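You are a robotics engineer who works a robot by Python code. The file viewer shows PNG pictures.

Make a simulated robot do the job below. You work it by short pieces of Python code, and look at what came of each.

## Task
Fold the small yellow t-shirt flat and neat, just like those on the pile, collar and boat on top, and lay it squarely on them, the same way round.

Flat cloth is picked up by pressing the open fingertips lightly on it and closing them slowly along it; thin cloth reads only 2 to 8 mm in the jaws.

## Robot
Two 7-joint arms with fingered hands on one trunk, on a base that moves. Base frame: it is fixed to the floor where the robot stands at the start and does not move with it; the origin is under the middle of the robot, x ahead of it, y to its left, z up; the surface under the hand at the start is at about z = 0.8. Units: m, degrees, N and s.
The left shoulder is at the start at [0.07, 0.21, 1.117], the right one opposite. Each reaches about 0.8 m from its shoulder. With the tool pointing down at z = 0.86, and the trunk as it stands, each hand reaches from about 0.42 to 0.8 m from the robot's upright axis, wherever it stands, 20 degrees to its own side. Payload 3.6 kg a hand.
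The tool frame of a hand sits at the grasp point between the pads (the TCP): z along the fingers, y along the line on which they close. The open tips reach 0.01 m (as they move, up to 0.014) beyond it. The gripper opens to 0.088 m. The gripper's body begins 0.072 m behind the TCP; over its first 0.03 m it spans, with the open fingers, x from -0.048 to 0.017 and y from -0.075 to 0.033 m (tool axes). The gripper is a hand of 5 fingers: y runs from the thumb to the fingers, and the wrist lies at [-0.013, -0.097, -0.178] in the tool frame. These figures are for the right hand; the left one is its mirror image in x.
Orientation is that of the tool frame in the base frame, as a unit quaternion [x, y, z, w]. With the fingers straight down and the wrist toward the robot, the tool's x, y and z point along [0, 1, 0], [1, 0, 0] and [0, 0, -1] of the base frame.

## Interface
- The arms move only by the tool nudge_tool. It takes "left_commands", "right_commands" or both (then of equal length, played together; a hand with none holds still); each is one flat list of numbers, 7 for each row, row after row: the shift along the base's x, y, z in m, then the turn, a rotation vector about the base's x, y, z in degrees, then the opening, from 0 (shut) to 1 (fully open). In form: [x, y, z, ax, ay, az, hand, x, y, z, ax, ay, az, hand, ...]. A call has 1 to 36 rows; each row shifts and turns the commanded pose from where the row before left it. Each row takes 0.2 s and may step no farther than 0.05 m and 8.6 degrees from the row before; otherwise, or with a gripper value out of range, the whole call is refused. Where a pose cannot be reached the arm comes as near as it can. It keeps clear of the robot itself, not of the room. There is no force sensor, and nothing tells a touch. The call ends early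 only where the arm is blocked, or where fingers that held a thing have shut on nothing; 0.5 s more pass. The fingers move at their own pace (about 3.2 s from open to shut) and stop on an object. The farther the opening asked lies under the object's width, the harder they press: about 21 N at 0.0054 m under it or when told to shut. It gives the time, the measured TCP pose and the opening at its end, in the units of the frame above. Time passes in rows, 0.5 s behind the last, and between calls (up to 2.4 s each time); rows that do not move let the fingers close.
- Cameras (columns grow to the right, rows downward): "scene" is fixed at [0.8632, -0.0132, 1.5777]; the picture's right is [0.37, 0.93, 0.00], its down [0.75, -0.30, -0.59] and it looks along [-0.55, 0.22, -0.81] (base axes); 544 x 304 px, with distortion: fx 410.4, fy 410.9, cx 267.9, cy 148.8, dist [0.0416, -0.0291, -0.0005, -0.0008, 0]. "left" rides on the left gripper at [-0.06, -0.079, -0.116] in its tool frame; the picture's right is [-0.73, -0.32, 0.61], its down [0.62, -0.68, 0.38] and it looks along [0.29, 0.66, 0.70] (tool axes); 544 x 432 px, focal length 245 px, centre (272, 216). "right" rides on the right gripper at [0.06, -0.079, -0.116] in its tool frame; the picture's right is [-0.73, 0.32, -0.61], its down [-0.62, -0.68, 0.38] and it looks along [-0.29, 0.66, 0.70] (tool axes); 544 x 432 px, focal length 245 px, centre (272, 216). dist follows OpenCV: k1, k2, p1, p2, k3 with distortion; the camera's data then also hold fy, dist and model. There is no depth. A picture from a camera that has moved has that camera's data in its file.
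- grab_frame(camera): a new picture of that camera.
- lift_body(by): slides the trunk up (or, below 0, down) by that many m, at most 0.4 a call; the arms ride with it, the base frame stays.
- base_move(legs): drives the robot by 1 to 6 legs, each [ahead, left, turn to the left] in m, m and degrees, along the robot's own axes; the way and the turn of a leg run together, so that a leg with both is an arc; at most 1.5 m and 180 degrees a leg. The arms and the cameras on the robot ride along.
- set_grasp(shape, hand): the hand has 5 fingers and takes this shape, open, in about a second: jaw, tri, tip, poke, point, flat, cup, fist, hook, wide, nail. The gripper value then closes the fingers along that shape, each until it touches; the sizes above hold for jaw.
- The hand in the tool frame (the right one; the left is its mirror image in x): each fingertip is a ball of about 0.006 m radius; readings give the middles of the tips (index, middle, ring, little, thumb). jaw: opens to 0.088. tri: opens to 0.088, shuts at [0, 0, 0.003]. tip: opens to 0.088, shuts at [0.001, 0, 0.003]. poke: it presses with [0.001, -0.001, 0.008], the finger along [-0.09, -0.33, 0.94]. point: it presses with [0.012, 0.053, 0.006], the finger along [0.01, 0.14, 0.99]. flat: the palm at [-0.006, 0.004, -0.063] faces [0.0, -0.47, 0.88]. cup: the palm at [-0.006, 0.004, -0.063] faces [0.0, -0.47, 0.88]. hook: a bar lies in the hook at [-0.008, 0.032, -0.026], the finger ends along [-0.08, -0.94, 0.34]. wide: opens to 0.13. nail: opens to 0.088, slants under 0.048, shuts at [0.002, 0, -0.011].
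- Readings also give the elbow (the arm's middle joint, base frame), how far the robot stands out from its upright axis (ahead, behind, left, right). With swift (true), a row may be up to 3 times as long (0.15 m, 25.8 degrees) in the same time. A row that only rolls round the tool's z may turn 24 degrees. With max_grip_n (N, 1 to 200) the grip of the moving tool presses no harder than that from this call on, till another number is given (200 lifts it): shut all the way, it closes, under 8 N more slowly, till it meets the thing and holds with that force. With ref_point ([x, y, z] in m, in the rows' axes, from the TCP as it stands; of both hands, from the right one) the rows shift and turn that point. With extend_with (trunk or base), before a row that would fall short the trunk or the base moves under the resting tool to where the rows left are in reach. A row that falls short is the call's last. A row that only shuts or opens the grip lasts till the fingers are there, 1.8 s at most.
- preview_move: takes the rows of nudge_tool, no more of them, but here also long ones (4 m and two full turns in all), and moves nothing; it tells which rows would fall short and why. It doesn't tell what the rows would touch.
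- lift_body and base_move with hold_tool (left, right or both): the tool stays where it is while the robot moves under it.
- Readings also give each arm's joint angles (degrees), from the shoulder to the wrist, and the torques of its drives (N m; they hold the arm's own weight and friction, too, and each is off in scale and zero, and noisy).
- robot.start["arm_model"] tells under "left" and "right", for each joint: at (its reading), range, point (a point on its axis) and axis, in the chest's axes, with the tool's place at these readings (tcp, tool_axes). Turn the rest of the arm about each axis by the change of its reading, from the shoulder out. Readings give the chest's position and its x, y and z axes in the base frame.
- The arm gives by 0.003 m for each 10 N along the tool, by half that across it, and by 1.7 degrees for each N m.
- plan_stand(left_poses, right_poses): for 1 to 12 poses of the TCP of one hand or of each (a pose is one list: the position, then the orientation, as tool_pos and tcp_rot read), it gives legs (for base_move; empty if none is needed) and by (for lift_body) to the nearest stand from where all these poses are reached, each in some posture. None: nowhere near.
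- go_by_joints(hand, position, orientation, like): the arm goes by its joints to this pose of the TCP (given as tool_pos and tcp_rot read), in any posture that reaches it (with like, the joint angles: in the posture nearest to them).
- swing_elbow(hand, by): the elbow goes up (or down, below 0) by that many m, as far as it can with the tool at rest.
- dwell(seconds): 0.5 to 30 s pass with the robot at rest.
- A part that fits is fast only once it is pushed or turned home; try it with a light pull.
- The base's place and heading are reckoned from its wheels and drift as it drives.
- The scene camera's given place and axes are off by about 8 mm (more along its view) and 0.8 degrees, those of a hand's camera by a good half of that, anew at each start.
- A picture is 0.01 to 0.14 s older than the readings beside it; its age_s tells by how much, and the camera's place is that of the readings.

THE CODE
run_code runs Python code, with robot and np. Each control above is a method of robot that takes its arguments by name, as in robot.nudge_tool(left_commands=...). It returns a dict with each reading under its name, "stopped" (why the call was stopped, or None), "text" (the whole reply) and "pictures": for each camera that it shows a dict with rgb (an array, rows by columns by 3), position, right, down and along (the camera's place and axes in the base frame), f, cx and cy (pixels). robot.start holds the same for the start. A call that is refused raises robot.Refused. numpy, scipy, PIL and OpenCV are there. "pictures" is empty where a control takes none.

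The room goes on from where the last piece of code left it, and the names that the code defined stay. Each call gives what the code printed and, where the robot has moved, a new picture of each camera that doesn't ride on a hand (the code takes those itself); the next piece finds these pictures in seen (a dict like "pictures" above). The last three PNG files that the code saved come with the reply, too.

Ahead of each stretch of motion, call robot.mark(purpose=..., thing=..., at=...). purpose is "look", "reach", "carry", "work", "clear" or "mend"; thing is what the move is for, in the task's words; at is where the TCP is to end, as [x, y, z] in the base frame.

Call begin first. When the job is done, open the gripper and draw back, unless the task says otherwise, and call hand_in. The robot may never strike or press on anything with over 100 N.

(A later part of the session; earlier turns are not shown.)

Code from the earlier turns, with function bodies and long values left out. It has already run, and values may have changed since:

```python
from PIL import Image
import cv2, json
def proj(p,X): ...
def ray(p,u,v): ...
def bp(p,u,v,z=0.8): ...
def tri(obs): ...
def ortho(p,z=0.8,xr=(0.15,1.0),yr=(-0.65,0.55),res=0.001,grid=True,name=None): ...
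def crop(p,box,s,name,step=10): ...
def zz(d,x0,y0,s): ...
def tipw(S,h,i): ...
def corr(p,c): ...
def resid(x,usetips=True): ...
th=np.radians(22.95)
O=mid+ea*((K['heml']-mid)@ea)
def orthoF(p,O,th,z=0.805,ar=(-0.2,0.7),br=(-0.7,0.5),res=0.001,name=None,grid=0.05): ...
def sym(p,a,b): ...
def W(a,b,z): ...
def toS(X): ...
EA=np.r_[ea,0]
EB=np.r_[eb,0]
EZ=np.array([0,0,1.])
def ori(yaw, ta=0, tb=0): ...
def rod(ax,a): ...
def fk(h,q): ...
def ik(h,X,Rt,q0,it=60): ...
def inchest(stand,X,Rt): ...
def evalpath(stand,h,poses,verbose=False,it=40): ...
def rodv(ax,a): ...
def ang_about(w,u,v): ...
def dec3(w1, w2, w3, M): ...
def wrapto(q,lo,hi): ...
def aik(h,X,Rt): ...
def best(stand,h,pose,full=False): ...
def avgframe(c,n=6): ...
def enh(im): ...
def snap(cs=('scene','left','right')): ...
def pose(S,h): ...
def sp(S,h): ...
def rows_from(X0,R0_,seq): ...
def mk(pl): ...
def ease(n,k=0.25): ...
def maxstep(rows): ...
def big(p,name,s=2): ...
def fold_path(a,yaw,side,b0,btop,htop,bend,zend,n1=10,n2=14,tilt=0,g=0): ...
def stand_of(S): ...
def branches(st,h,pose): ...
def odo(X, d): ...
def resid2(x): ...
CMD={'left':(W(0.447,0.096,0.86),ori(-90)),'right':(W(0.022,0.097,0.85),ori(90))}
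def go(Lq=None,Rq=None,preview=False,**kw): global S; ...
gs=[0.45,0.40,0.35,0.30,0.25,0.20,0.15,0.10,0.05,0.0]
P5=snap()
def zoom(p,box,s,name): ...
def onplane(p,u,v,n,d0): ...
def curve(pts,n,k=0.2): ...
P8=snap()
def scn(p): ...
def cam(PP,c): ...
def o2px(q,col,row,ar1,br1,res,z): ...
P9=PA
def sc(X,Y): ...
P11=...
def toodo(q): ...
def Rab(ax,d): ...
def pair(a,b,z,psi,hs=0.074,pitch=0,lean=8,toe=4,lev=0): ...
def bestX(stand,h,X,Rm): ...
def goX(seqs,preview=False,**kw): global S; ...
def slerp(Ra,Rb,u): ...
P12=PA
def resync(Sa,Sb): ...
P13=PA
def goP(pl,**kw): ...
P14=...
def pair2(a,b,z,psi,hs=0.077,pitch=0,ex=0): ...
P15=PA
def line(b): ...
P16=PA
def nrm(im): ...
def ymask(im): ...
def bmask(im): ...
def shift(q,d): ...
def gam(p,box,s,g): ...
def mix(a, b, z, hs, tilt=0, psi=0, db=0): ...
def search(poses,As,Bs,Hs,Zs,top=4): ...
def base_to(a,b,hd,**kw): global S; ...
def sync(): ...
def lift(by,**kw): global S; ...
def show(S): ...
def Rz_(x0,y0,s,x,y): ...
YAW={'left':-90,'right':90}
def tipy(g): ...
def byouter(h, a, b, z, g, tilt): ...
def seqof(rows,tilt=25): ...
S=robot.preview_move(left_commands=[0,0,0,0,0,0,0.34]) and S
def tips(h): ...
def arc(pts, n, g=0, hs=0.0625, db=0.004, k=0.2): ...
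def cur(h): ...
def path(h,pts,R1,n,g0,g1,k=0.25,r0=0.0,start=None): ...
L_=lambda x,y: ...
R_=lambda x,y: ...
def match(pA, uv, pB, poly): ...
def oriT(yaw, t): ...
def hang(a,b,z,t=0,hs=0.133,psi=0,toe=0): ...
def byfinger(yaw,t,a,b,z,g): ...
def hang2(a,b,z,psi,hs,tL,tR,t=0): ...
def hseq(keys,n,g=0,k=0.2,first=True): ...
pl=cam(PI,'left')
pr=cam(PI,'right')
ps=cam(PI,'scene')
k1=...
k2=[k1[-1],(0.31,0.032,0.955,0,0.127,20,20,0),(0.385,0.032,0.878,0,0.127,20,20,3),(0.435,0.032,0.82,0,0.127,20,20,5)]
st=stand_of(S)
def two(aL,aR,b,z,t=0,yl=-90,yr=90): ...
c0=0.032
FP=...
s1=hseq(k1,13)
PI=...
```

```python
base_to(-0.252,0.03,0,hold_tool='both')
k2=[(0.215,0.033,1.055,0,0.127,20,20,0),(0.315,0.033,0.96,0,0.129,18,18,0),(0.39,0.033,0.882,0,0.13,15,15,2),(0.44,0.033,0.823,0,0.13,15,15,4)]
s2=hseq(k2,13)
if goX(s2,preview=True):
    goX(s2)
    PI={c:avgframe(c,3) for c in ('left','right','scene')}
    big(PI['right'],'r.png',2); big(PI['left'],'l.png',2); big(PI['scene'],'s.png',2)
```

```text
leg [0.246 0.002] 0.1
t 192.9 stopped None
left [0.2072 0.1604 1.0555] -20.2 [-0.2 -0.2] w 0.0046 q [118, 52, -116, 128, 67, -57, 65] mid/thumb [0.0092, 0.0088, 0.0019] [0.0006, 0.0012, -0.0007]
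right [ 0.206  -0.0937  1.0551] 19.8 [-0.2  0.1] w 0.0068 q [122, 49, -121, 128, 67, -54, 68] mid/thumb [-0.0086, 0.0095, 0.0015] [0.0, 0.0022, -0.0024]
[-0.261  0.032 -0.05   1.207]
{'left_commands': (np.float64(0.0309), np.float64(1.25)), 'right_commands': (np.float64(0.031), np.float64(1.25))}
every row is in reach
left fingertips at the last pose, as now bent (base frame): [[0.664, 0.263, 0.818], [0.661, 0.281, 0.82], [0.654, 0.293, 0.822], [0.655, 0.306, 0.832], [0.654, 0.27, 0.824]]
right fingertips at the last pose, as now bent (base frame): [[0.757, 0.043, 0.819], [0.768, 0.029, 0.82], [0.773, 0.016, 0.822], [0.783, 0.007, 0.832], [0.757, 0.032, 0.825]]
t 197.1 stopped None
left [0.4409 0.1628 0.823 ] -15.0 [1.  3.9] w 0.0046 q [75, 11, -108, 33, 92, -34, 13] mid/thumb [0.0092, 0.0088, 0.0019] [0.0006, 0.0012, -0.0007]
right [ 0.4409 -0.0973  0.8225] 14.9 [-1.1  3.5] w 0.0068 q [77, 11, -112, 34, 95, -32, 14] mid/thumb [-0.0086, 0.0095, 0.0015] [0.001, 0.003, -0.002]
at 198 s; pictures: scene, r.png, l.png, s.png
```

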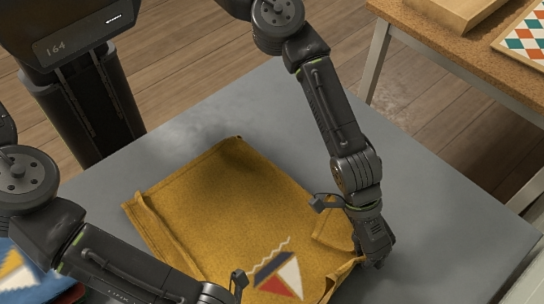

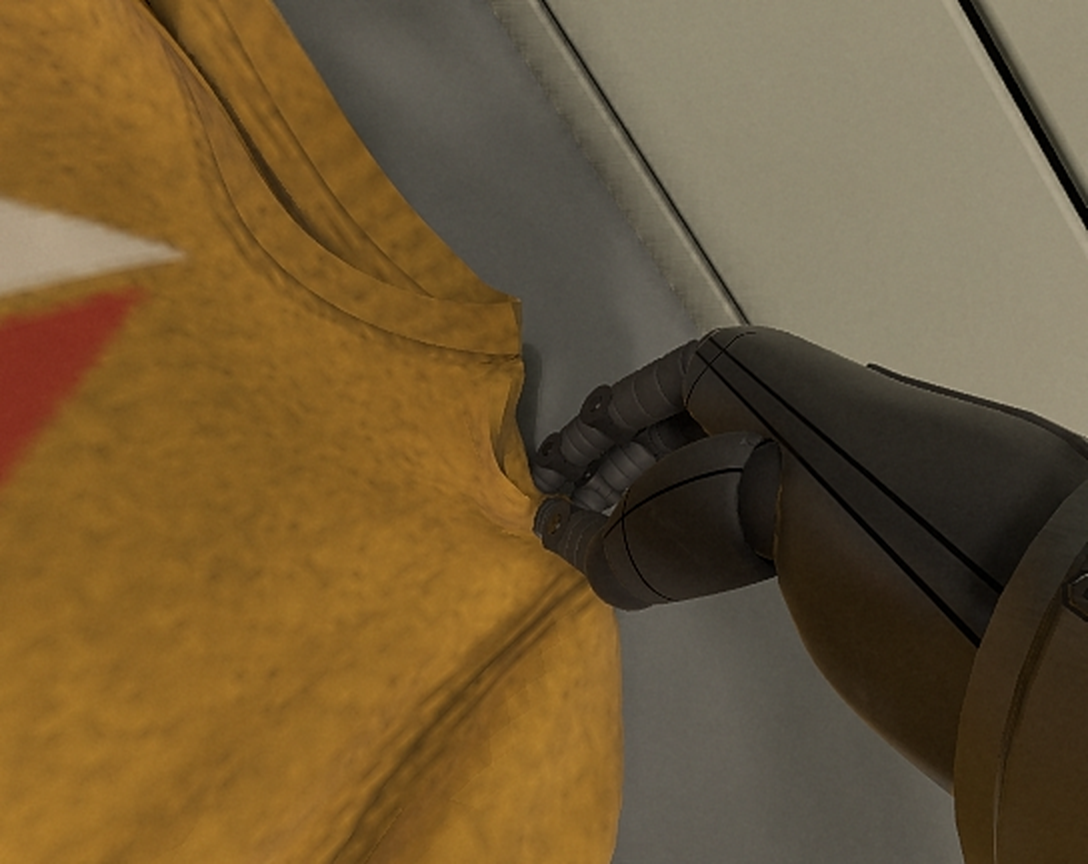

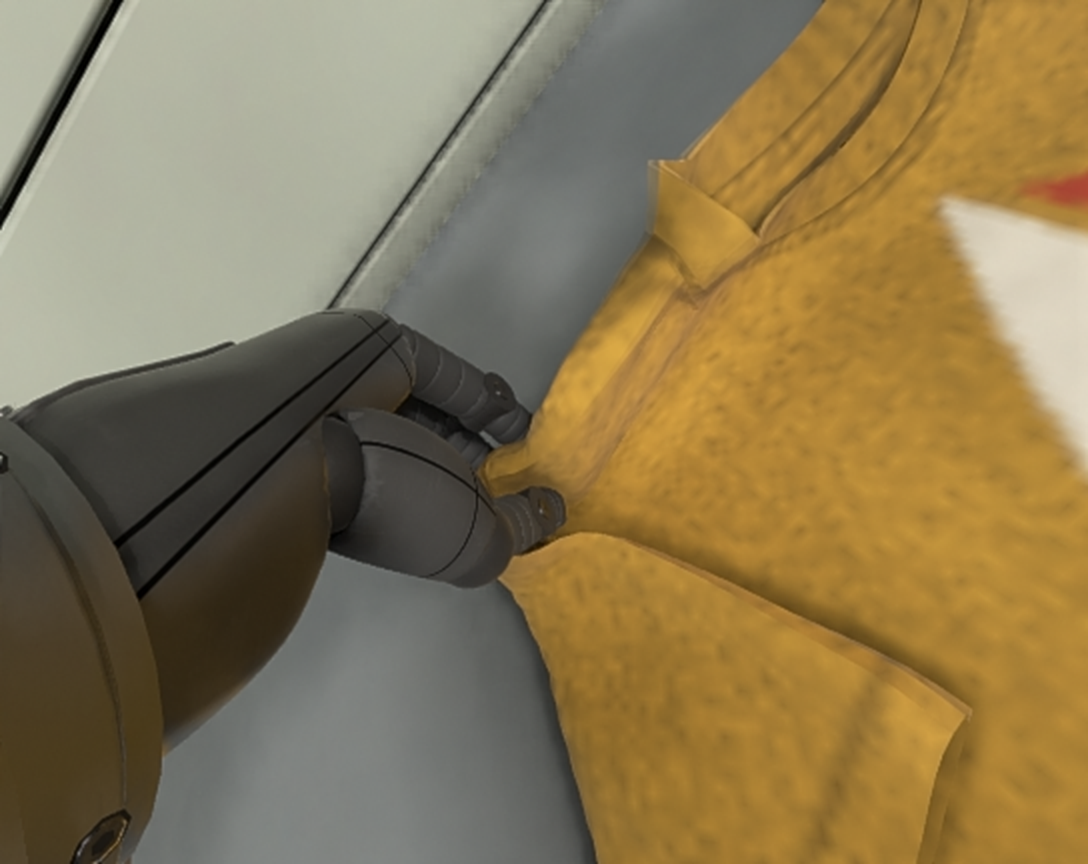

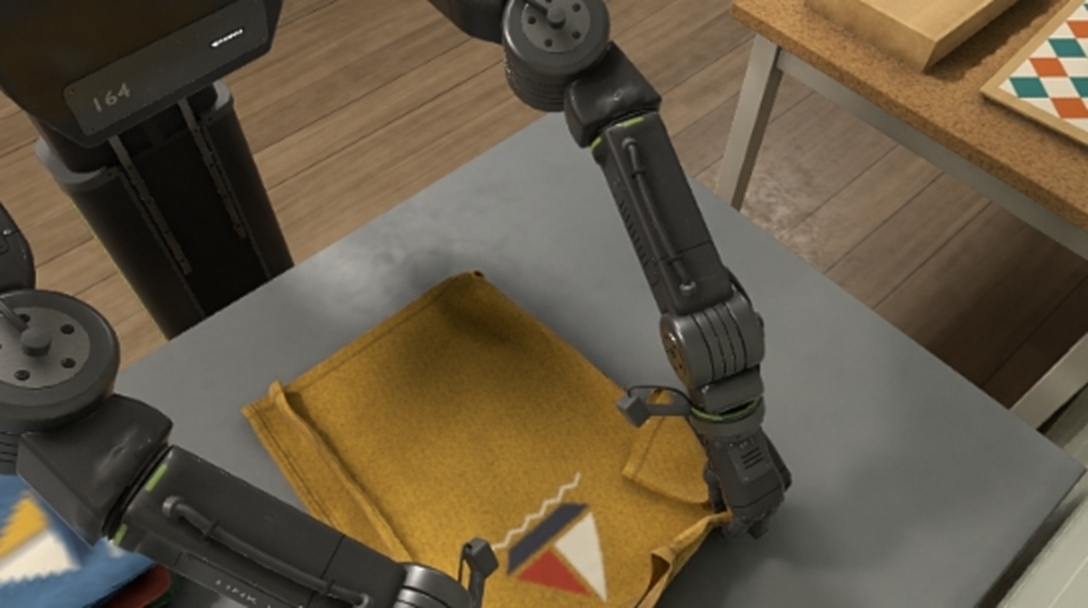

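```python
rel={}
for h in YAW:
    X,Rm=CMD[h]; sg=1 if h=='left' else -1
    rel[h]=[(X+EA*da+EB*sg*db+EZ*dz,Rm,g) for da,db,dz,g in [(0.001,0,-0.003,0.0),(0.002,0.001,-0.005,0.06),(0.004,0.001,-0.005,0.12),(0.008,0.002,-0.004,0.18),(0.014,0.003,-0.003,0.24),(0.021,0.004,0.0,0.28),(0.028,0.005,0.008,0.32),(0.032,0.005,0.022,0.36)]]
rel['left']+=path('left',[(0.465,0.168,0.89),(0.42,0.15,0.975)],ori(-75,0),14,0.36,0.5,start=rel['left'][-1],r0=0.05)
rel['right']+=path('right',[(0.455,-0.10,0.90),(0.32,-0.04,0.965),(0.12,0.04,0.975)],ori(80,0),14,0.36,0.5,start=rel['right'][-1],r0=0.05)
ok=goX(rel,preview=True)
for stx in [(-0.24,0.15,-38,1.207),(-0.24,0.15,-38,1.14)]: print([bestX(stx,h,*rel[h][-1][:2]) for h in YAW])
```

```text
{'left_commands': (np.float64(0.0146), np.float64(5.64)), 'right_commands': (np.float64(0.0438), np.float64(6.11))}
left hand would fall short: row 5, 6, 7 (row 5: the arm is stretched; short by 0.004 m and 0.0 degrees; another posture of the arm reaches the last pose; with extend_with the robot looks for a place from which the rows are in reach)
right hand would fall short: row 5, 6, 7 (row 5: the arm is stretched; short by 0.004 m and 0.0 degrees; another posture of the arm reaches the last pose; with extend_with the robot looks for a place from which the rows are in reach)
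left fingertips at the last pose, as now bent (base frame): [[0.64, 0.237, 0.971], [0.653, 0.249, 0.973], [0.66, 0.261, 0.975], [0.672, 0.267, 0.985], [0.64, 0.249, 0.976]]
right fingertips at the last pose, as now bent (base frame): [[0.397, 0.04, 0.972], [0.413, 0.044, 0.973], [0.428, 0.043, 0.974], [0.44, 0.047, 0.985], [0.405, 0.034, 0.977]]
[(34, 6), (32, 2)]
[(26, 6), (32, 2)]
at 198 s; pictures: scene
```

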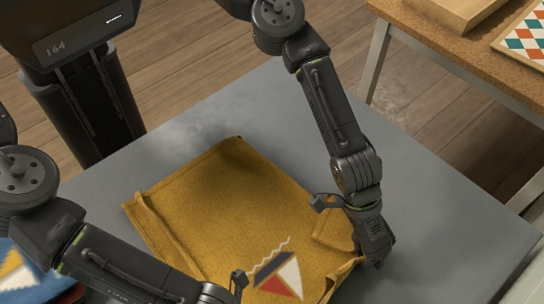

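```python
rel={}
for h in YAW:
    X,Rm=CMD[h]; sg=1 if h=='left' else -1
    rel[h]=[(X+EA*da+EB*sg*db+EZ*dz,oriT(-15*sg,t),g) for da,db,dz,g,t in [(0.001,0,-0.003,0.0,3),(0.002,0.001,-0.005,0.06,2),(0.004,0.001,-0.005,0.12,1),(0.008,0.002,-0.004,0.18,-1),(0.014,0.003,-0.002,0.24,-3),(0.021,0.004,0.001,0.28,-5),(0.028,0.005,0.009,0.32,-6),(0.032,0.005,0.023,0.36,-6)]]
rel['left']+=path('left',[(0.465,0.168,0.89),(0.42,0.15,0.975)],ori(-75,0),14,0.36,0.5,start=rel['left'][-1],r0=0.05)
rel['right']+=path('right',[(0.455,-0.10,0.90),(0.32,-0.04,0.965),(0.12,0.04,0.975)],ori(80,0),14,0.36,0.5,start=rel['right'][-1],r0=0.05)
if goX(rel,preview=True):
    robot.mark(purpose='reach',thing='left side of the small yellow t-shirt',at=[float(x) for x in W(0.06,0.11,0.81)])
    goX(rel)
    PI={c:avgframe(c,4) for c in ('left','right','scene')}
    big(PI['right'],'r.png',2); big(PI['left'],'l.png',2)
    orthoF(cam(PI,'scene'),O,th,z=0.805,ar=(-0.15,0.55),br=(-0.35,0.4),res=0.0007,name='o1.png')
```

```text
{'left_commands': (np.float64(0.0146), np.float64(5.66)), 'right_commands': (np.float64(0.0437), np.float64(6.12))}
every row is in reach
left fingertips at the last pose, as now bent (base frame): [[0.64, 0.237, 0.971], [0.653, 0.249, 0.973], [0.66, 0.261, 0.975], [0.672, 0.268, 0.985], [0.64, 0.249, 0.976]]
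right fingertips at the last pose, as now bent (base frame): [[0.396, 0.04, 0.972], [0.413, 0.044, 0.973], [0.427, 0.043, 0.974], [0.44, 0.047, 0.985], [0.405, 0.034, 0.977]]
t 204.3 stopped None
left [0.4201 0.15   0.9753] -74.9 [-0.  -0.2] w 0.0429 q [85, 2, -98, 4, 134, -75, -80] mid/thumb [0.0097, 0.0283, 0.0044] [-0.0002, -0.0282, 0.0025]
right [0.1197 0.0402 0.9747] 79.9 [-0.1  0.1] w 0.0426 q [104, 33, -117, 124, 80, -31, 14] mid/thumb [-0.0092, 0.0267, 0.0037] [0.0005, -0.0285, 0.0027]
at 204 s; pictures: scene, r.png, l.png, o1.png
```

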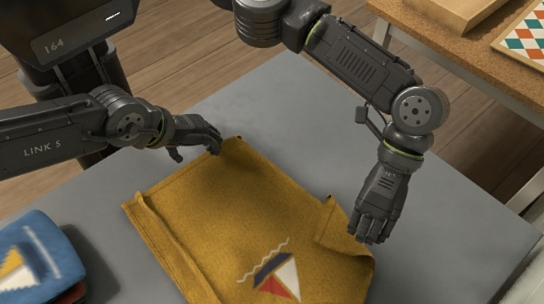

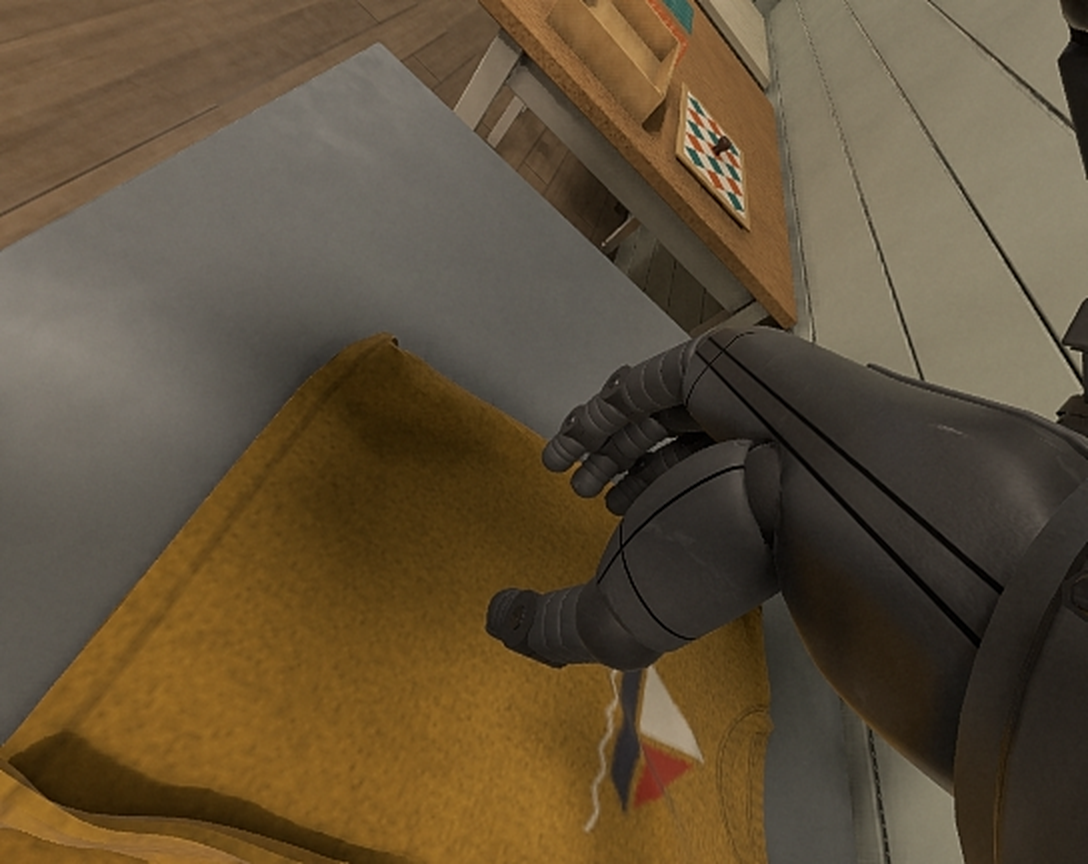

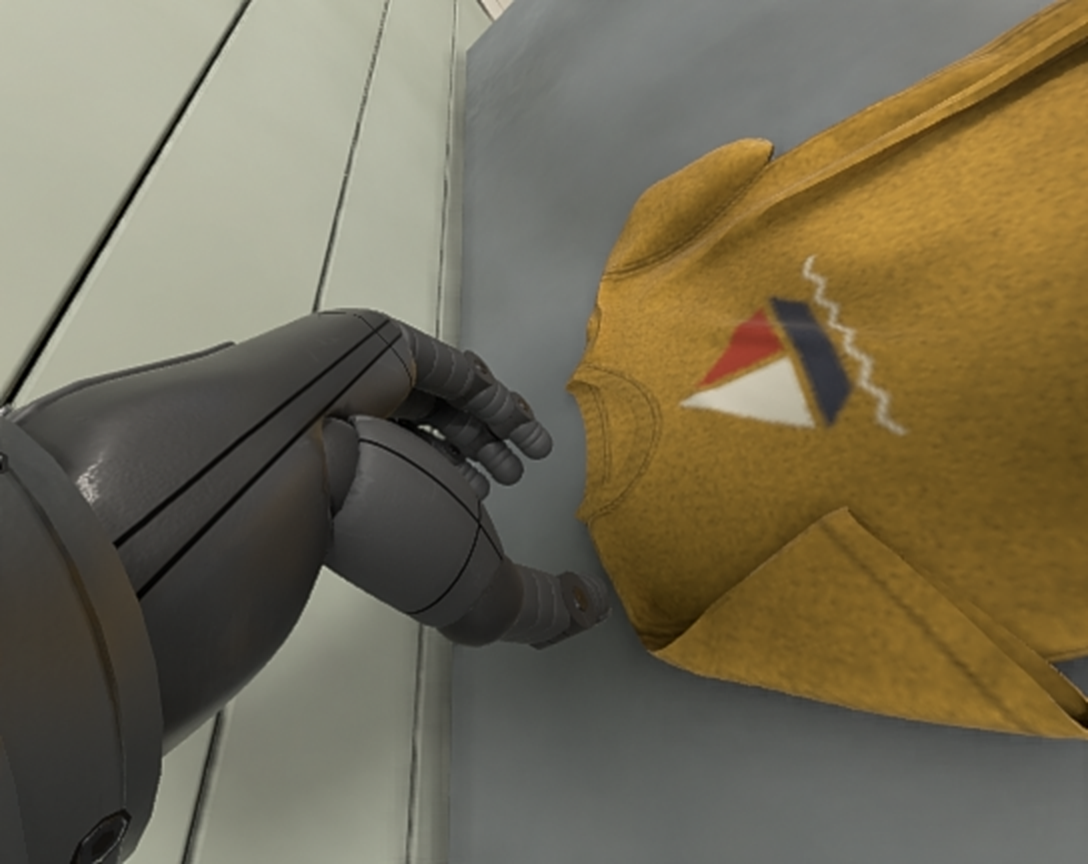

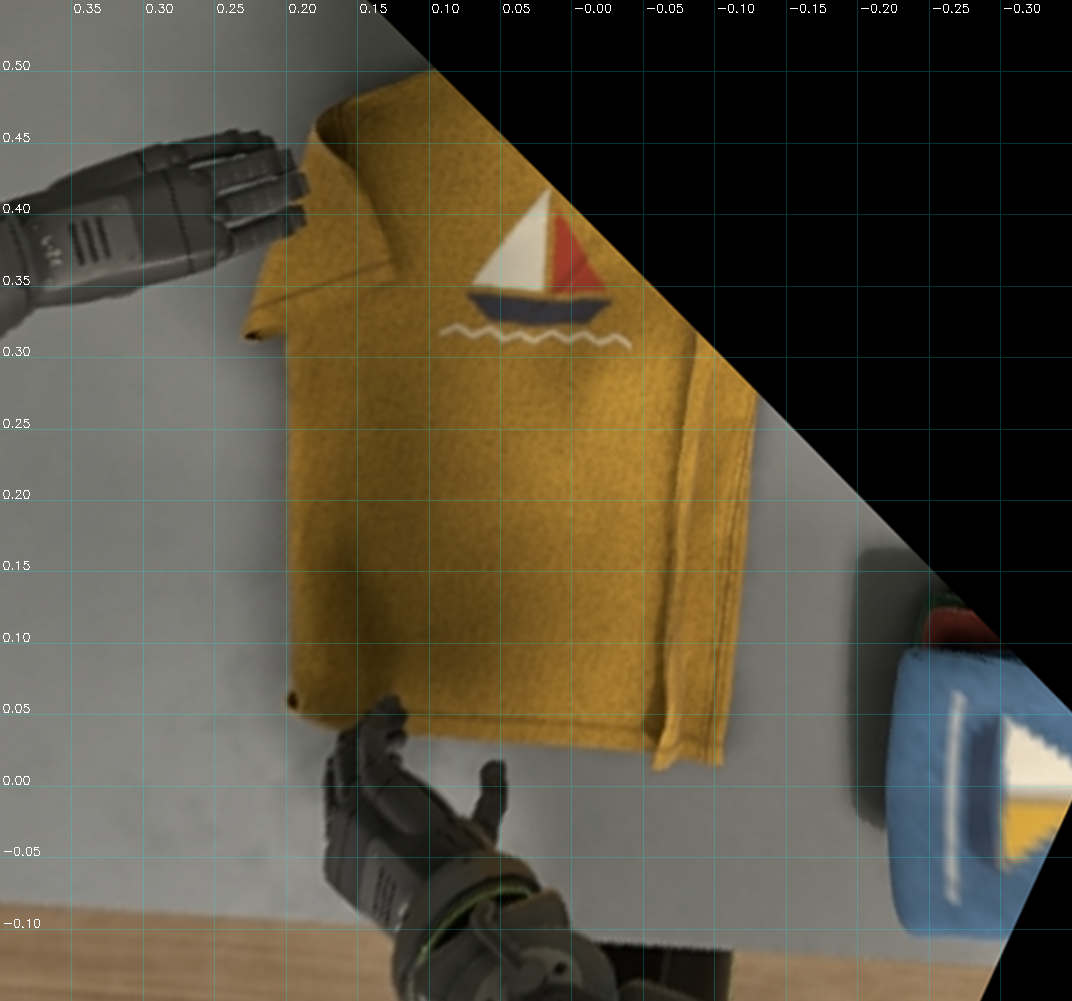

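```python
PSP=PI
for k,v in list(globals().items()):
    if isinstance(v,dict) and not k.startswith('_'):
        if 'rgb' in v: print(k,'pic',np.round(toS(v['position']),2))
        elif any(isinstance(x,dict) and 'rgb' in x for x in v.values()): print(k,{c:np.round(toS(x['position']),2).tolist() for c,x in v.items() if isinstance(x,dict) and 'rgb' in x})
for k,v in list(globals().items()):
    if isinstance(v,list) and len(v)>3 and isinstance(v[0],tuple) and len(v[0])==7 and not k.startswith('_'):
        print(k,len(v)); print(np.round(np.array(v,float),3)[[0,len(v)//4,len(v)//2,3*len(v)//4,-1]])
import os; print([f for f in os.listdir('.') if f.endswith('png')])
```

```text
seen {'scene': [0.52, -0.18, 1.58]}
P {'scene': [0.52, -0.18, 1.58], 'left': [0.2, 0.24, 1.22], 'right': [0.12, -0.11, 1.11]}
Q {'scene': [0.52, -0.18, 1.59], 'left': [0.2, 0.24, 1.22], 'right': [0.13, -0.11, 1.11]}
q pic [ 0.07 -0.12  1.05]
pl pic [-0.14  0.12  1.39]
qs pic [ 0.52 -0.18  1.59]
pr pic [-0.14 -0.05  1.39]
pl_ pic [0.2  0.24 1.22]
P1 {'scene': [0.52, -0.18, 1.58], 'left': [0.2, 0.0, 1.22], 'right': [-0.0, -0.29, 1.11]}
P2 {'scene': [0.52, -0.18, 1.58], 'left': [0.39, 0.18, 0.97], 'right': [-0.04, 0.02, 0.97]}
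qa pic [ 0.12 -0.11  1.11]
P3 {'scene': [0.52, -0.18, 1.58], 'left': [0.39, 0.18, 0.93], 'right': [-0.04, 0.02, 0.93]}
P4 {'scene': [0.52, -0.18, 1.58], 'left': [0.39, 0.18, 0.93], 'right': [-0.04, 0.02, 0.93]}
P5 {'scene': [0.52, -0.18, 1.58], 'left': [0.39, 0.18, 0.93], 'right': [-0.04, 0.01, 0.93]}
P6 {'scene': [0.52, -0.18, 1.58], 'left': [0.39, 0.11, 1.02], 'right': [-0.04, -0.05, 1.02]}
P7 {'scene': [0.52, -0.18, 1.58], 'left': [0.39, 0.01, 1.11], 'right': [-0.04, -0.15, 1.11]}
P8 {'scene': [0.52, -0.18, 1.58], 'left': [0.39, 0.22, 0.91], 'right': [-0.04, 0.07, 0.95]}
PA {'scene': [0.52, -0.18, 1.58], 'left': [0.2, -0.17, 1.15], 'right': [-0.19, -0.2, 1.15]}
ql pic [ 0.08 -0.13  1.09]
P9 {'scene': [0.52, -0.18, 1.58], 'left': [0.38, 0.06, 0.97], 'right': [-0.04, -0.11, 0.97]}
P10 {'scene': [0.52, -0.18, 1.58], 'left': [0.39, 0.25, 1.13], 'right': [-0.04, 0.07, 1.1]}
qr pic [-0.19 -0.2   1.15]
P11 {'scene': [0.52, -0.18, 1.58], 'left': [0.39, 0.05, 0.96], 'right': [-0.04, -0.12, 0.91]}
qb pic [-0.   -0.29  1.11]
qs0 pic [ 0.52 -0.18  1.59]
P12 {'scene': [0.52, -0.18, 1.58], 'left': [0.08, -0.12, 1.05], 'right': [0.03, -0.18, 1.05]}
P13 {'scene': [0.52, -0.18, 1.58], 'left': [0.15, 0.12, 1.05], 'right': [0.15, 0.04, 1.05]}
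P14 {'scene': [0.52, -0.18, 1.58], 'left': [0.34, 0.13, 1.25], 'right': [0.34, 0.05, 1.25]}
p0 pic [-0.12 -0.62  1.02]
P15 {'scene': [0.52, -0.18, 1.58], 'left': [0.05, -0.37, 1.25], 'right': [-0.02, -0.41, 1.25]}
P16 {'scene': [0.52, -0.18, 1.58], 'left': [0.08, -0.22, 1.06], 'right': [-0.01, -0.22, 1.06]}
P17 {'scene': [0.52, -0.18, 1.58], 'left': [0.08, -0.14, 0.98], 'right': [-0.01, -0.14, 0.98]}
P18 {'scene': [0.52, -0.18, 1.58], 'left': [0.08, -0.13, 1.09], 'right': [-0.01, -0.12, 1.1]}
P19 {'scene': [0.52, -0.18, 1.58], 'left': [0.2, -0.17, 1.15], 'right': [-0.19, -0.2, 1.15]}
PP {'scene': [0.52, -0.18, 1.58], 'left': [0.04, -0.48, 1.08], 'right': [-0.12, -0.62, 1.02]}
PY1 {'left': [0.04, -0.48, 1.08], 'right': [-0.12, -0.62, 1.02]}
PI {'left': [0.34, 0.21, 1.09], 'right': [0.05, -0.03, 1.09], 'scene': [0.52, -0.18, 1.58]}
PS {'scene': [0.52, -0.18, 1.58]}
ps pic [ 0.52 -0.18  1.59]
PSP {'left': [0.34, 0.21, 1.09], 'right': [0.05, -0.03, 1.09], 'scene': [0.52, -0.18, 1.58]}
Lq 18
[[ 4.4600e-01  1.6500e-01  1.0060e+00 -9.0000e+01  6.0000e-03  0.0000e+00  0.0000e+00]
 [ 4.4600e-01  1.3500e-01  9.6100e-01 -9.0000e+01  8.3600e-01  0.0000e+00  0.0000e+00]
 [ 4.4600e-01  7.9000e-02  8.9900e-01 -9.0000e+01  4.8050e+00  0.0000e+00  0.0000e+00]
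 [ 4.4600e-01  2.8000e-02  8.5500e-01 -9.0000e+01  1.0331e+01  0.0000e+00  0.0000e+00]
 [ 4.4600e-01 -0.0000e+00  8.2300e-01 -9.0000e+01  1.5000e+01  0.0000e+00  0.0000e+00]]
Rq 18
[[ 1.8000e-02  1.4700e-01  9.8100e-01  9.0000e+01  6.0000e-03  0.0000e+00  0.0000e+00]
 [ 1.8000e-02  1.1800e-01  9.4100e-01  9.0000e+01  8.3600e-01  0.0000e+00  0.0000e+00]
 [ 1.8000e-02  6.9000e-02  8.8300e-01  9.0000e+01  4.8050e+00  0.0000e+00  0.0000e+00]
 [ 1.8000e-02  1.8000e-02  8.4800e-01  9.0000e+01  1.0331e+01  0.0000e+00  0.0000e+00]
 [ 1.8000e-02 -1.1000e-02  8.2100e-01  9.0000e+01  1.5000e+01  0.0000e+00  0.0000e+00]]
['l1.png', 'r1.png', 'r.png', 'o_scene.png', 'a.png', 'o_left.png', 'c.png', 's.png', 'scene.png', 'o1.png', 'l.png', 'left.png', 'o2.png', 'r2.png', 'r0.png', 'o_right.png', 'b.png', 'right.png']
at 204 s; pictures: none, as the robot has not moved
```

```python
def om(PP,c,z,ar,br,res=0.001): return orthoF(cam(PP,c),O,th,z=z,ar=ar,br=br,res=res)
Image.fromarray(np.hstack([om(X_,'scene',0.81,(-0.1,0.55),(-0.25,0.25)) for X_ in (P5,P8,P9)])).save('o1.png')
Image.fromarray(np.hstack([om(P11,'scene',0.812,(-0.1,0.55),(-0.2,0.2)),om(P12,'scene',0.812,(-0.1,0.55),(-0.2,0.2)),om(P12,'left',0.812,(-0.1,0.55),(-0.2,0.2)),om(P12,'right',0.812,(-0.1,0.55),(-0.2,0.2))])).save('o2.png')
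Image.fromarray(np.vstack([np.hstack([X_[c]['rgb'][:304] if c=='scene' else cv2.resize(X_[c]['rgb'],(383,304)) for c in ('scene','left','right')]) for X_ in (P13,P14,P15,P16)])).save('a.png')
```

```text
at 204 s; pictures: o1.png, o2.png, a.png
```

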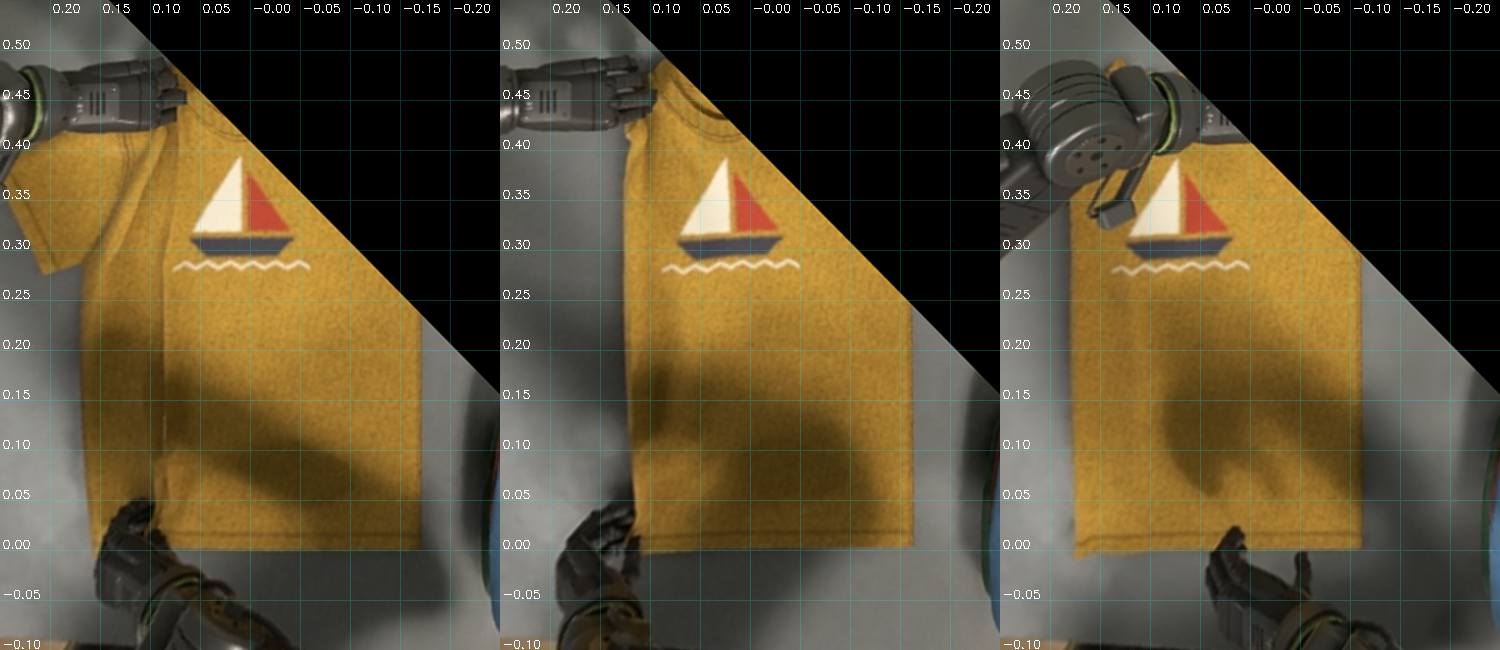

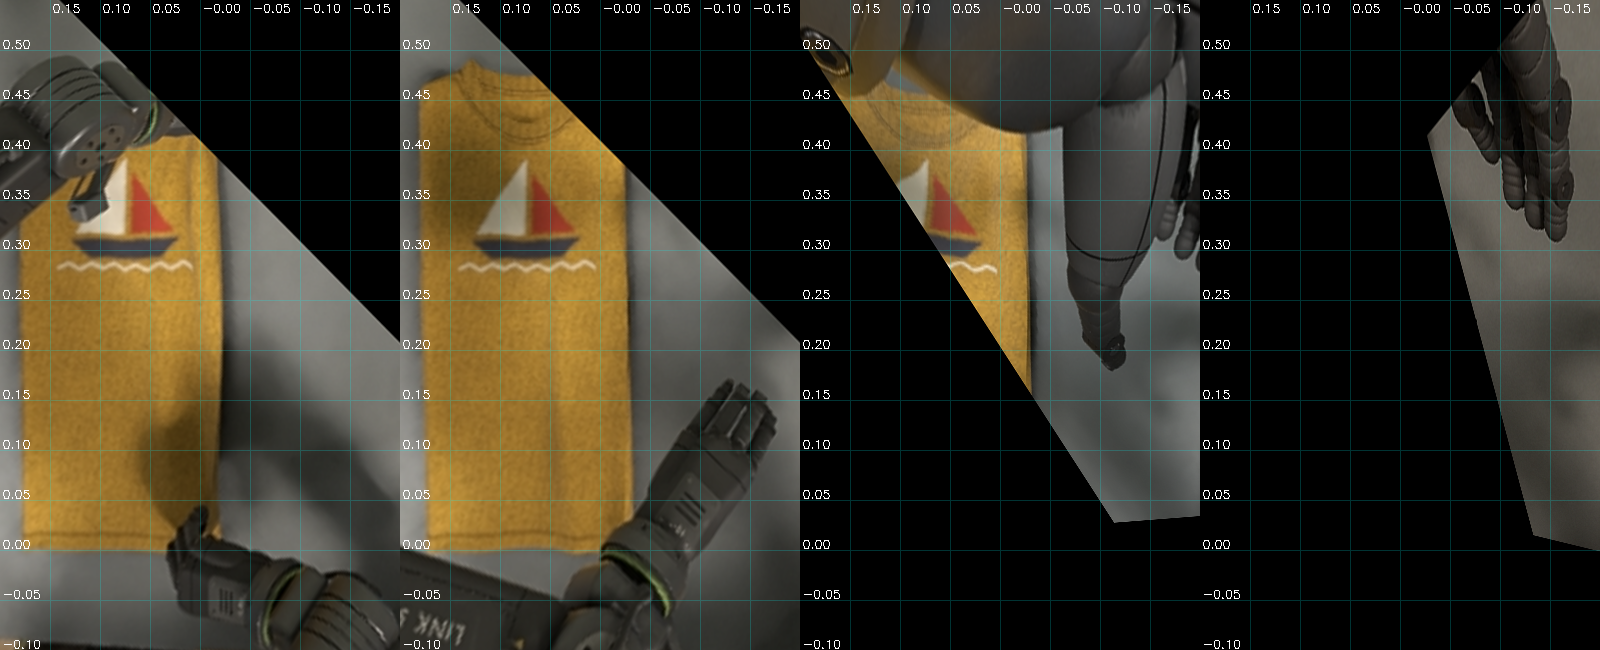

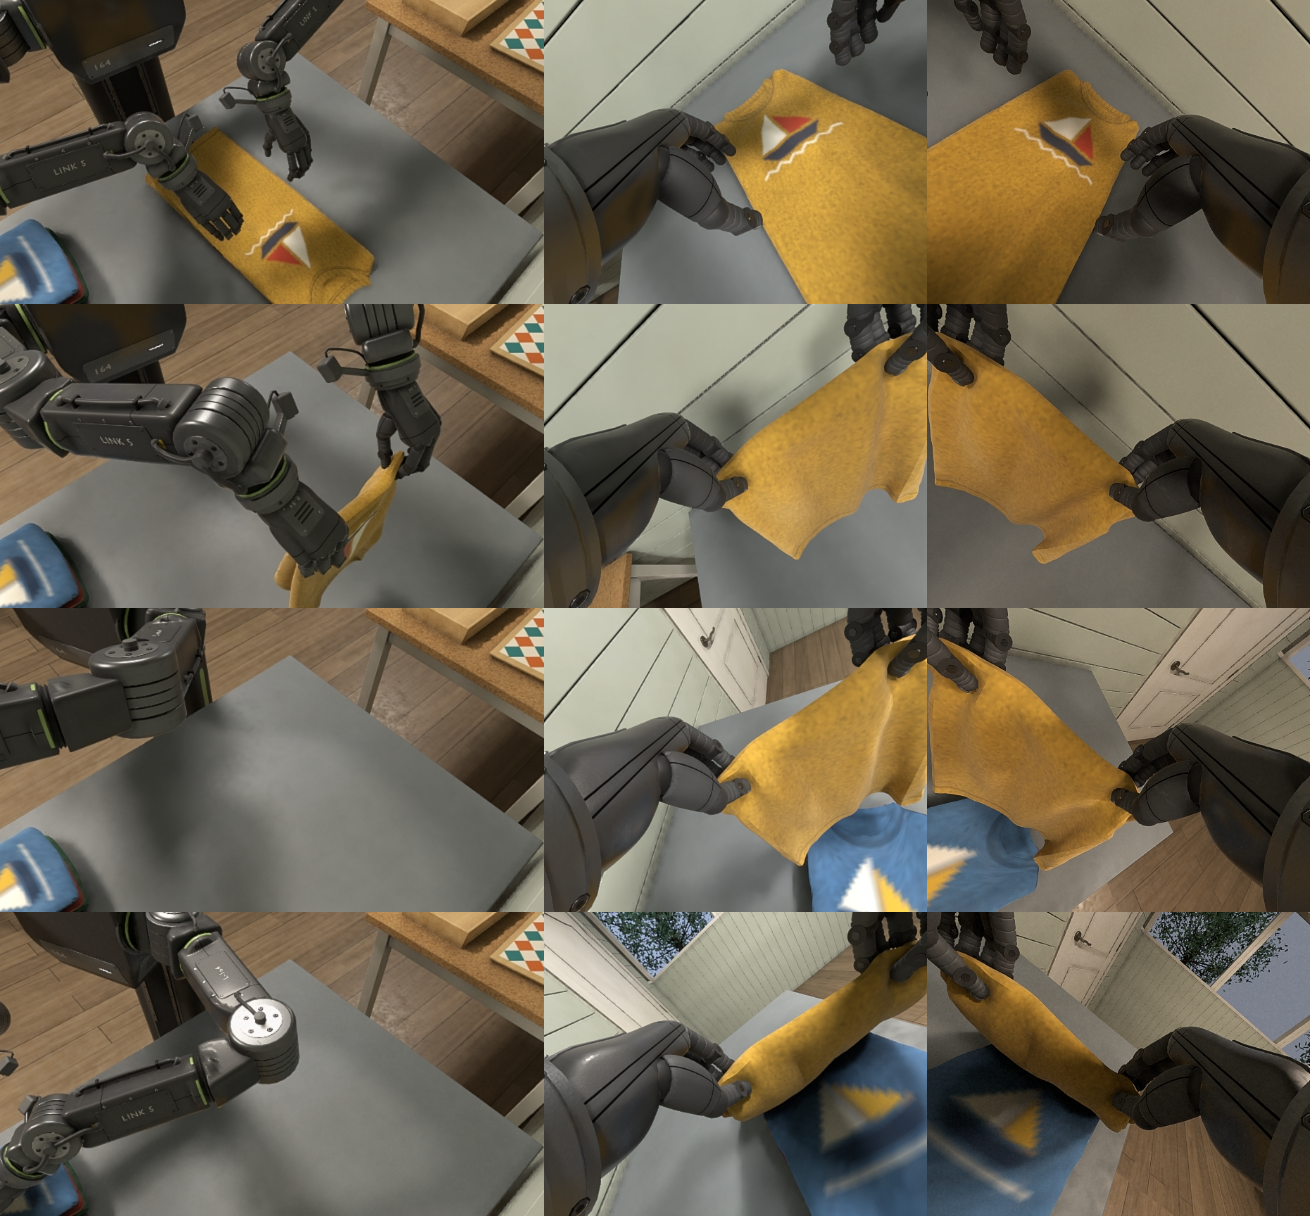

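```python
def tcp_of(p,h):
    Ct=np.array([[-0.73,-0.32,0.61],[0.62,-0.68,0.38],[0.29,0.66,0.70]]) if h=='left' else np.array([[-0.73,0.32,-0.61],[-0.62,-0.68,0.38],[-0.29,0.66,0.70]])
    Cw=np.array([p['right'],p['down'],p['along']]); U,_,Vt=np.linalg.svd(Cw.T@Ct); Rm=U@Vt
    return np.round(toS(p['position']-Rm@np.array([-0.06 if h=='left' else 0.06,-0.079,-0.116])),4)
for n in ('P2','P3','P4','P5','P6','P7','P8','P9','P10','P11','P13','P14','P15','P16','P17'):
    X_=globals()[n]; print(n,tcp_of(X_['left'],'left'),tcp_of(X_['right'],'right'))
print(gs)
pl=cam(PSP,'left'); pr=cam(PSP,'right'); ps=cam(PSP,'scene')
for k,obs in [('sail tip',[(pl,340.3,202),(pr,352,381.5)]),('wave L',[(pl,452.5,216.5)]),('wave R',[(pl,405,128.5),(pr,293,415)]),('collar tip L',[(pl,289.5,257)]),('collar tip R',[(pl,283.5,193)]),('sleeve tip',[(pl,423,253.5)])]:
    print(k,[np.round(toS(bp(p,u,v,0.806)),4).tolist() for p,u,v in obs], np.round(toS(tri(obs)[0]),4) if len(obs)>1 else '')
a=orthoF(pl,O,th,z=0.806,ar=(-0.02,0.56),br=(-0.22,0.28),res=0.001); b=orthoF(pr,O,th,z=0.806,ar=(-0.02,0.56),br=(-0.22,0.28),res=0.001); c=orthoF(ps,O,th,z=0.806,ar=(-0.02,0.56),br=(-0.22,0.28),res=0.001)
Image.fromarray(np.hstack([a,b,c])).save('o1.png')
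```

```text
P2 [0.4492 0.0986 0.8504] [0.0216 0.0982 0.8513]
P3 [0.4463 0.0967 0.8124] [0.018  0.0958 0.8134]
P4 [0.4463 0.0968 0.8117] [0.0177 0.096  0.8117]
P5 [0.4461 0.0968 0.8113] [0.0181 0.0958 0.8116]
P6 [0.4488 0.0266 0.8998] [0.016  0.026  0.9002]
P7 [ 0.4489 -0.0667  0.9983] [ 0.016  -0.0673  0.9985]
P8 [0.4484 0.1139 0.8203] [0.0167 0.1123 0.8214]
P9 [ 0.4422 -0.0265  0.8556] [ 0.0187 -0.027   0.8555]
P10 [0.445  0.1688 1.0108] [0.0175 0.1511 0.9874]
P11 [4.446e-01 4.000e-04 8.231e-01] [ 0.0169 -0.0098  0.8224]
P13 [0.2347 0.1561 0.9247] [0.2348 0.006  0.9266]
P14 [0.4232 0.165  1.1273] [0.4278 0.0101 1.1286]
P15 [ 0.1248 -0.4247  1.1275] [-0.0067 -0.5049  1.1288]
P16 [ 0.1095 -0.3409  0.9687] [-0.0431 -0.3335  0.9699]
P17 [ 0.1129 -0.2642  0.8882] [-0.0379 -0.2566  0.8892]
[0.45, 0.4, 0.35, 0.3, 0.25, 0.2, 0.15, 0.1, 0.05, 0.0]
sail tip [[0.4131, 0.0241, 0.806], [0.4093, 0.0222, 0.806]] [0.4136 0.0225 0.803 ]
wave L [[0.3124, 0.0995, 0.806]] 
wave R [[0.3039, -0.0331, 0.806], [0.2996, -0.0333, 0.806]] [ 0.303  -0.0341  0.8034]
collar tip L [[0.5073, 0.0701, 0.806]] 
collar tip R [[0.4966, -0.0421, 0.806]] 
sleeve tip [[0.3515, 0.1252, 0.806]]
at 204 s; pictures: o1.png
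```

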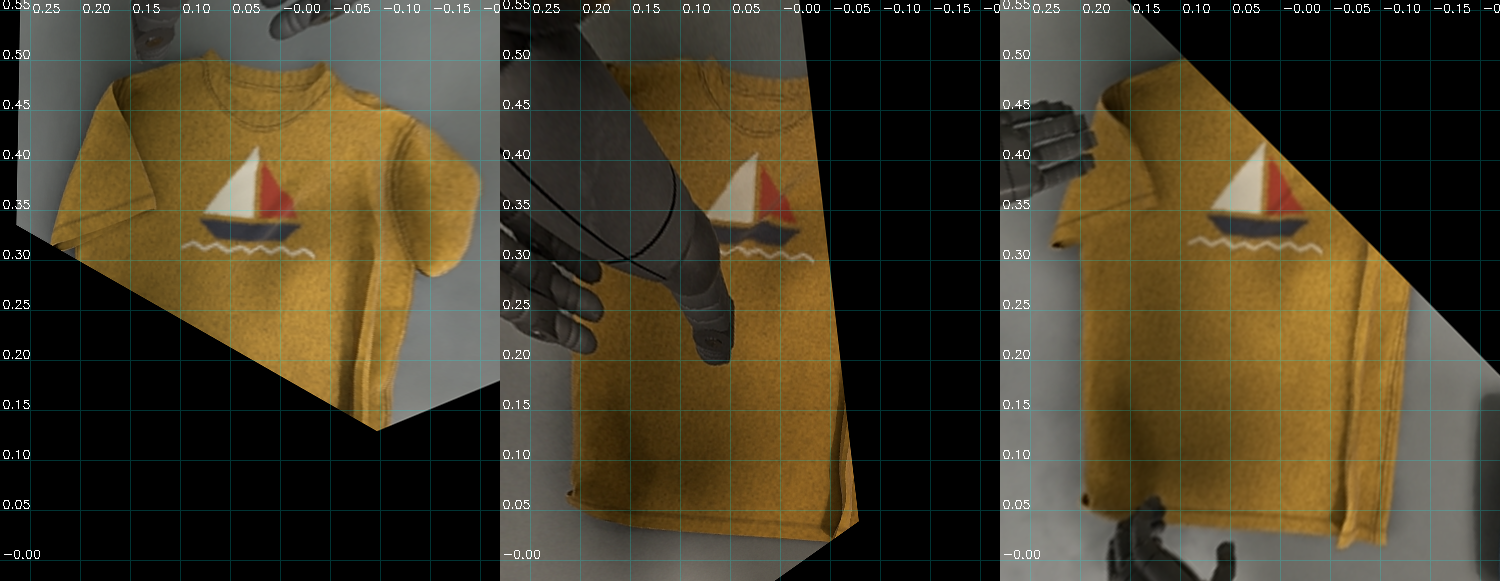

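```python
MO=np.array([0.024,0.0605]); MA=-5.55
def M(ma,mb):
    c,s=np.cos(np.radians(MA)),np.sin(np.radians(MA)); return MO+np.array([c*ma-s*mb,s*ma+c*mb])
def mpose(h,ma,mb,z,t=0,dy=0):
    # t>0: tops lean to -b (fingers point to +b)
    return (W(*M(ma,mb),z),Rab(EZ,MA)@ori(YAW[h]+dy,t))
def mtwo(mb,z,t=0,aL=0.435,aR=0.025): return {'left':mpose('left',aL,mb,z,t),'right':mpose('right',aR,mb,z,t)}
FP=[mtwo(0.08,0.81),mtwo(-0.07,1.0),mtwo(0.11,0.82,-15),mtwo(-0.05,0.81),mtwo(0.11,1.01),mtwo(-0.04,0.82,15)]
search(FP,[-0.27,-0.25],[0.06,0.1,0.14,0.18],[-25,-30,-35,-40,-45,-50],[1.207,1.16,1.117],top=10)
```

```text
8 (-0.25, 0.18, -45, 1.117) ['25j6', '16j6', '18j5', '26j6', '10j6', '20j4', '21j2', '23j6', '8j2', '36j2', '16j2', '34j6']
   7 (-0.25, 0.14, -40, 1.16) ['22j6', '18j6', '13j6', '13j4', '12j3', '7j4', '21j2', '32j4', '7j2', '37j2', '14j2', '41j3']
   6 (-0.25, 0.14, -40, 1.117) ['22j6', '14j5', '15j6', '24j6', '9j6', '20j6', '20j2', '29j6', '6j2', '37j4', '14j2', '39j4']
   5 (-0.25, 0.18, -50, 1.207) ['26j6', '25j6', '15j6', '10j4', '17j3', '7j4', '16j2', '29j6', '5j2', '29j2', '10j2', '31j2']
   4 (-0.25, 0.1, -35, 1.117) ['19j6', '13j5', '9j6', '22j6', '6j3', '19j6', '19j2', '28j4', '4j2', '33j4', '13j2', '34j4']
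   4 (-0.25, 0.14, -45, 1.207) ['23j6', '24j5', '9j5', '10j4', '16j6', '11j4', '16j2', '35j6', '4j2', '32j2', '9j2', '35j2']
   4 (-0.25, 0.18, -50, 1.16) ['26j5', '22j6', '18j6', '28j4', '12j3', '25j4', '16j2', '26j5', '4j2', '30j2', '10j2', '33j2']
   3 (-0.25, 0.14, -45, 1.16) ['24j6', '21j6', '14j5', '28j6', '12j6', '25j6', '16j2', '30j5', '3j6', '32j2', '9j2', '36j2']
   3 (-0.25, 0.18, -50, 1.117) ['26j6', '18j5', '19j5', '29j5', '8j6', '24j6', '16j2', '22j6', '3j2', '31j6', '11j2', '31j6']
   2 (-0.25, 0.14, -45, 1.117) ['24j6', '17j6', '16j5', '27j5', '8j6', '24j6', '15j2', '27j5', '2j2', '33j2', '10j2', '37j6']
at 204 s; pictures: none, as the robot has not moved
```

```python
base_to(-0.25,0.172,-43.5,hold_tool='both')
lift(-0.08)
show(S)
PI={c:avgframe(c,4) for c in ('left','right','scene')}
pl=cam(PI,'left'); pr=cam(PI,'right'); ps=cam(PI,'scene')
Image.fromarray(np.hstack([orthoF(p,O,th,z=0.804,ar=(-0.02,0.56),br=(-0.22,0.28),res=0.001) for p in (pl,pr,ps)])).save('o1.png')
big(PI['left'],'l.png',2); big(PI['right'],'r.png',2)
```

```text
leg [-0.043  0.137] -43.4
t 210.9 stopped None
left [0.4175 0.1354 0.9757] -76.3 [-0.1 -0.1] w 0.0429 q [96, 83, -107, 90, 112, -46, -35] mid/thumb [0.0097, 0.0283, 0.0044] [-0.0002, -0.0282, 0.0025]
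right [0.1165 0.031  0.9749] 78.6 [0.2 0.3] w 0.0426 q [89, 3, -99, 90, 116, -53, -48] mid/thumb [-0.0092, 0.0267, 0.0037] [0.0005, -0.0285, 0.0027]
[ -0.252   0.17  -44.35    1.212]
None [ -0.251   0.17  -44.35    1.132]
t 212.4 stopped None
left [0.4179 0.1351 0.8961] -76.3 [-0.1  0. ] w 0.0429 q [97, 83, -108, 90, 112, -46, -35] mid/thumb [0.0097, 0.0283, 0.0044] [-0.0002, -0.0282, 0.0025]
right [0.1176 0.0311 0.8953] 78.6 [0.2 0.4] w 0.0426 q [89, 3, -99, 90, 116, -53, -48] mid/thumb [-0.0092, 0.0267, 0.0037] [0.0005, -0.0285, 0.0027]
at 212 s; pictures: scene, o1.png, l.png, r.png
```

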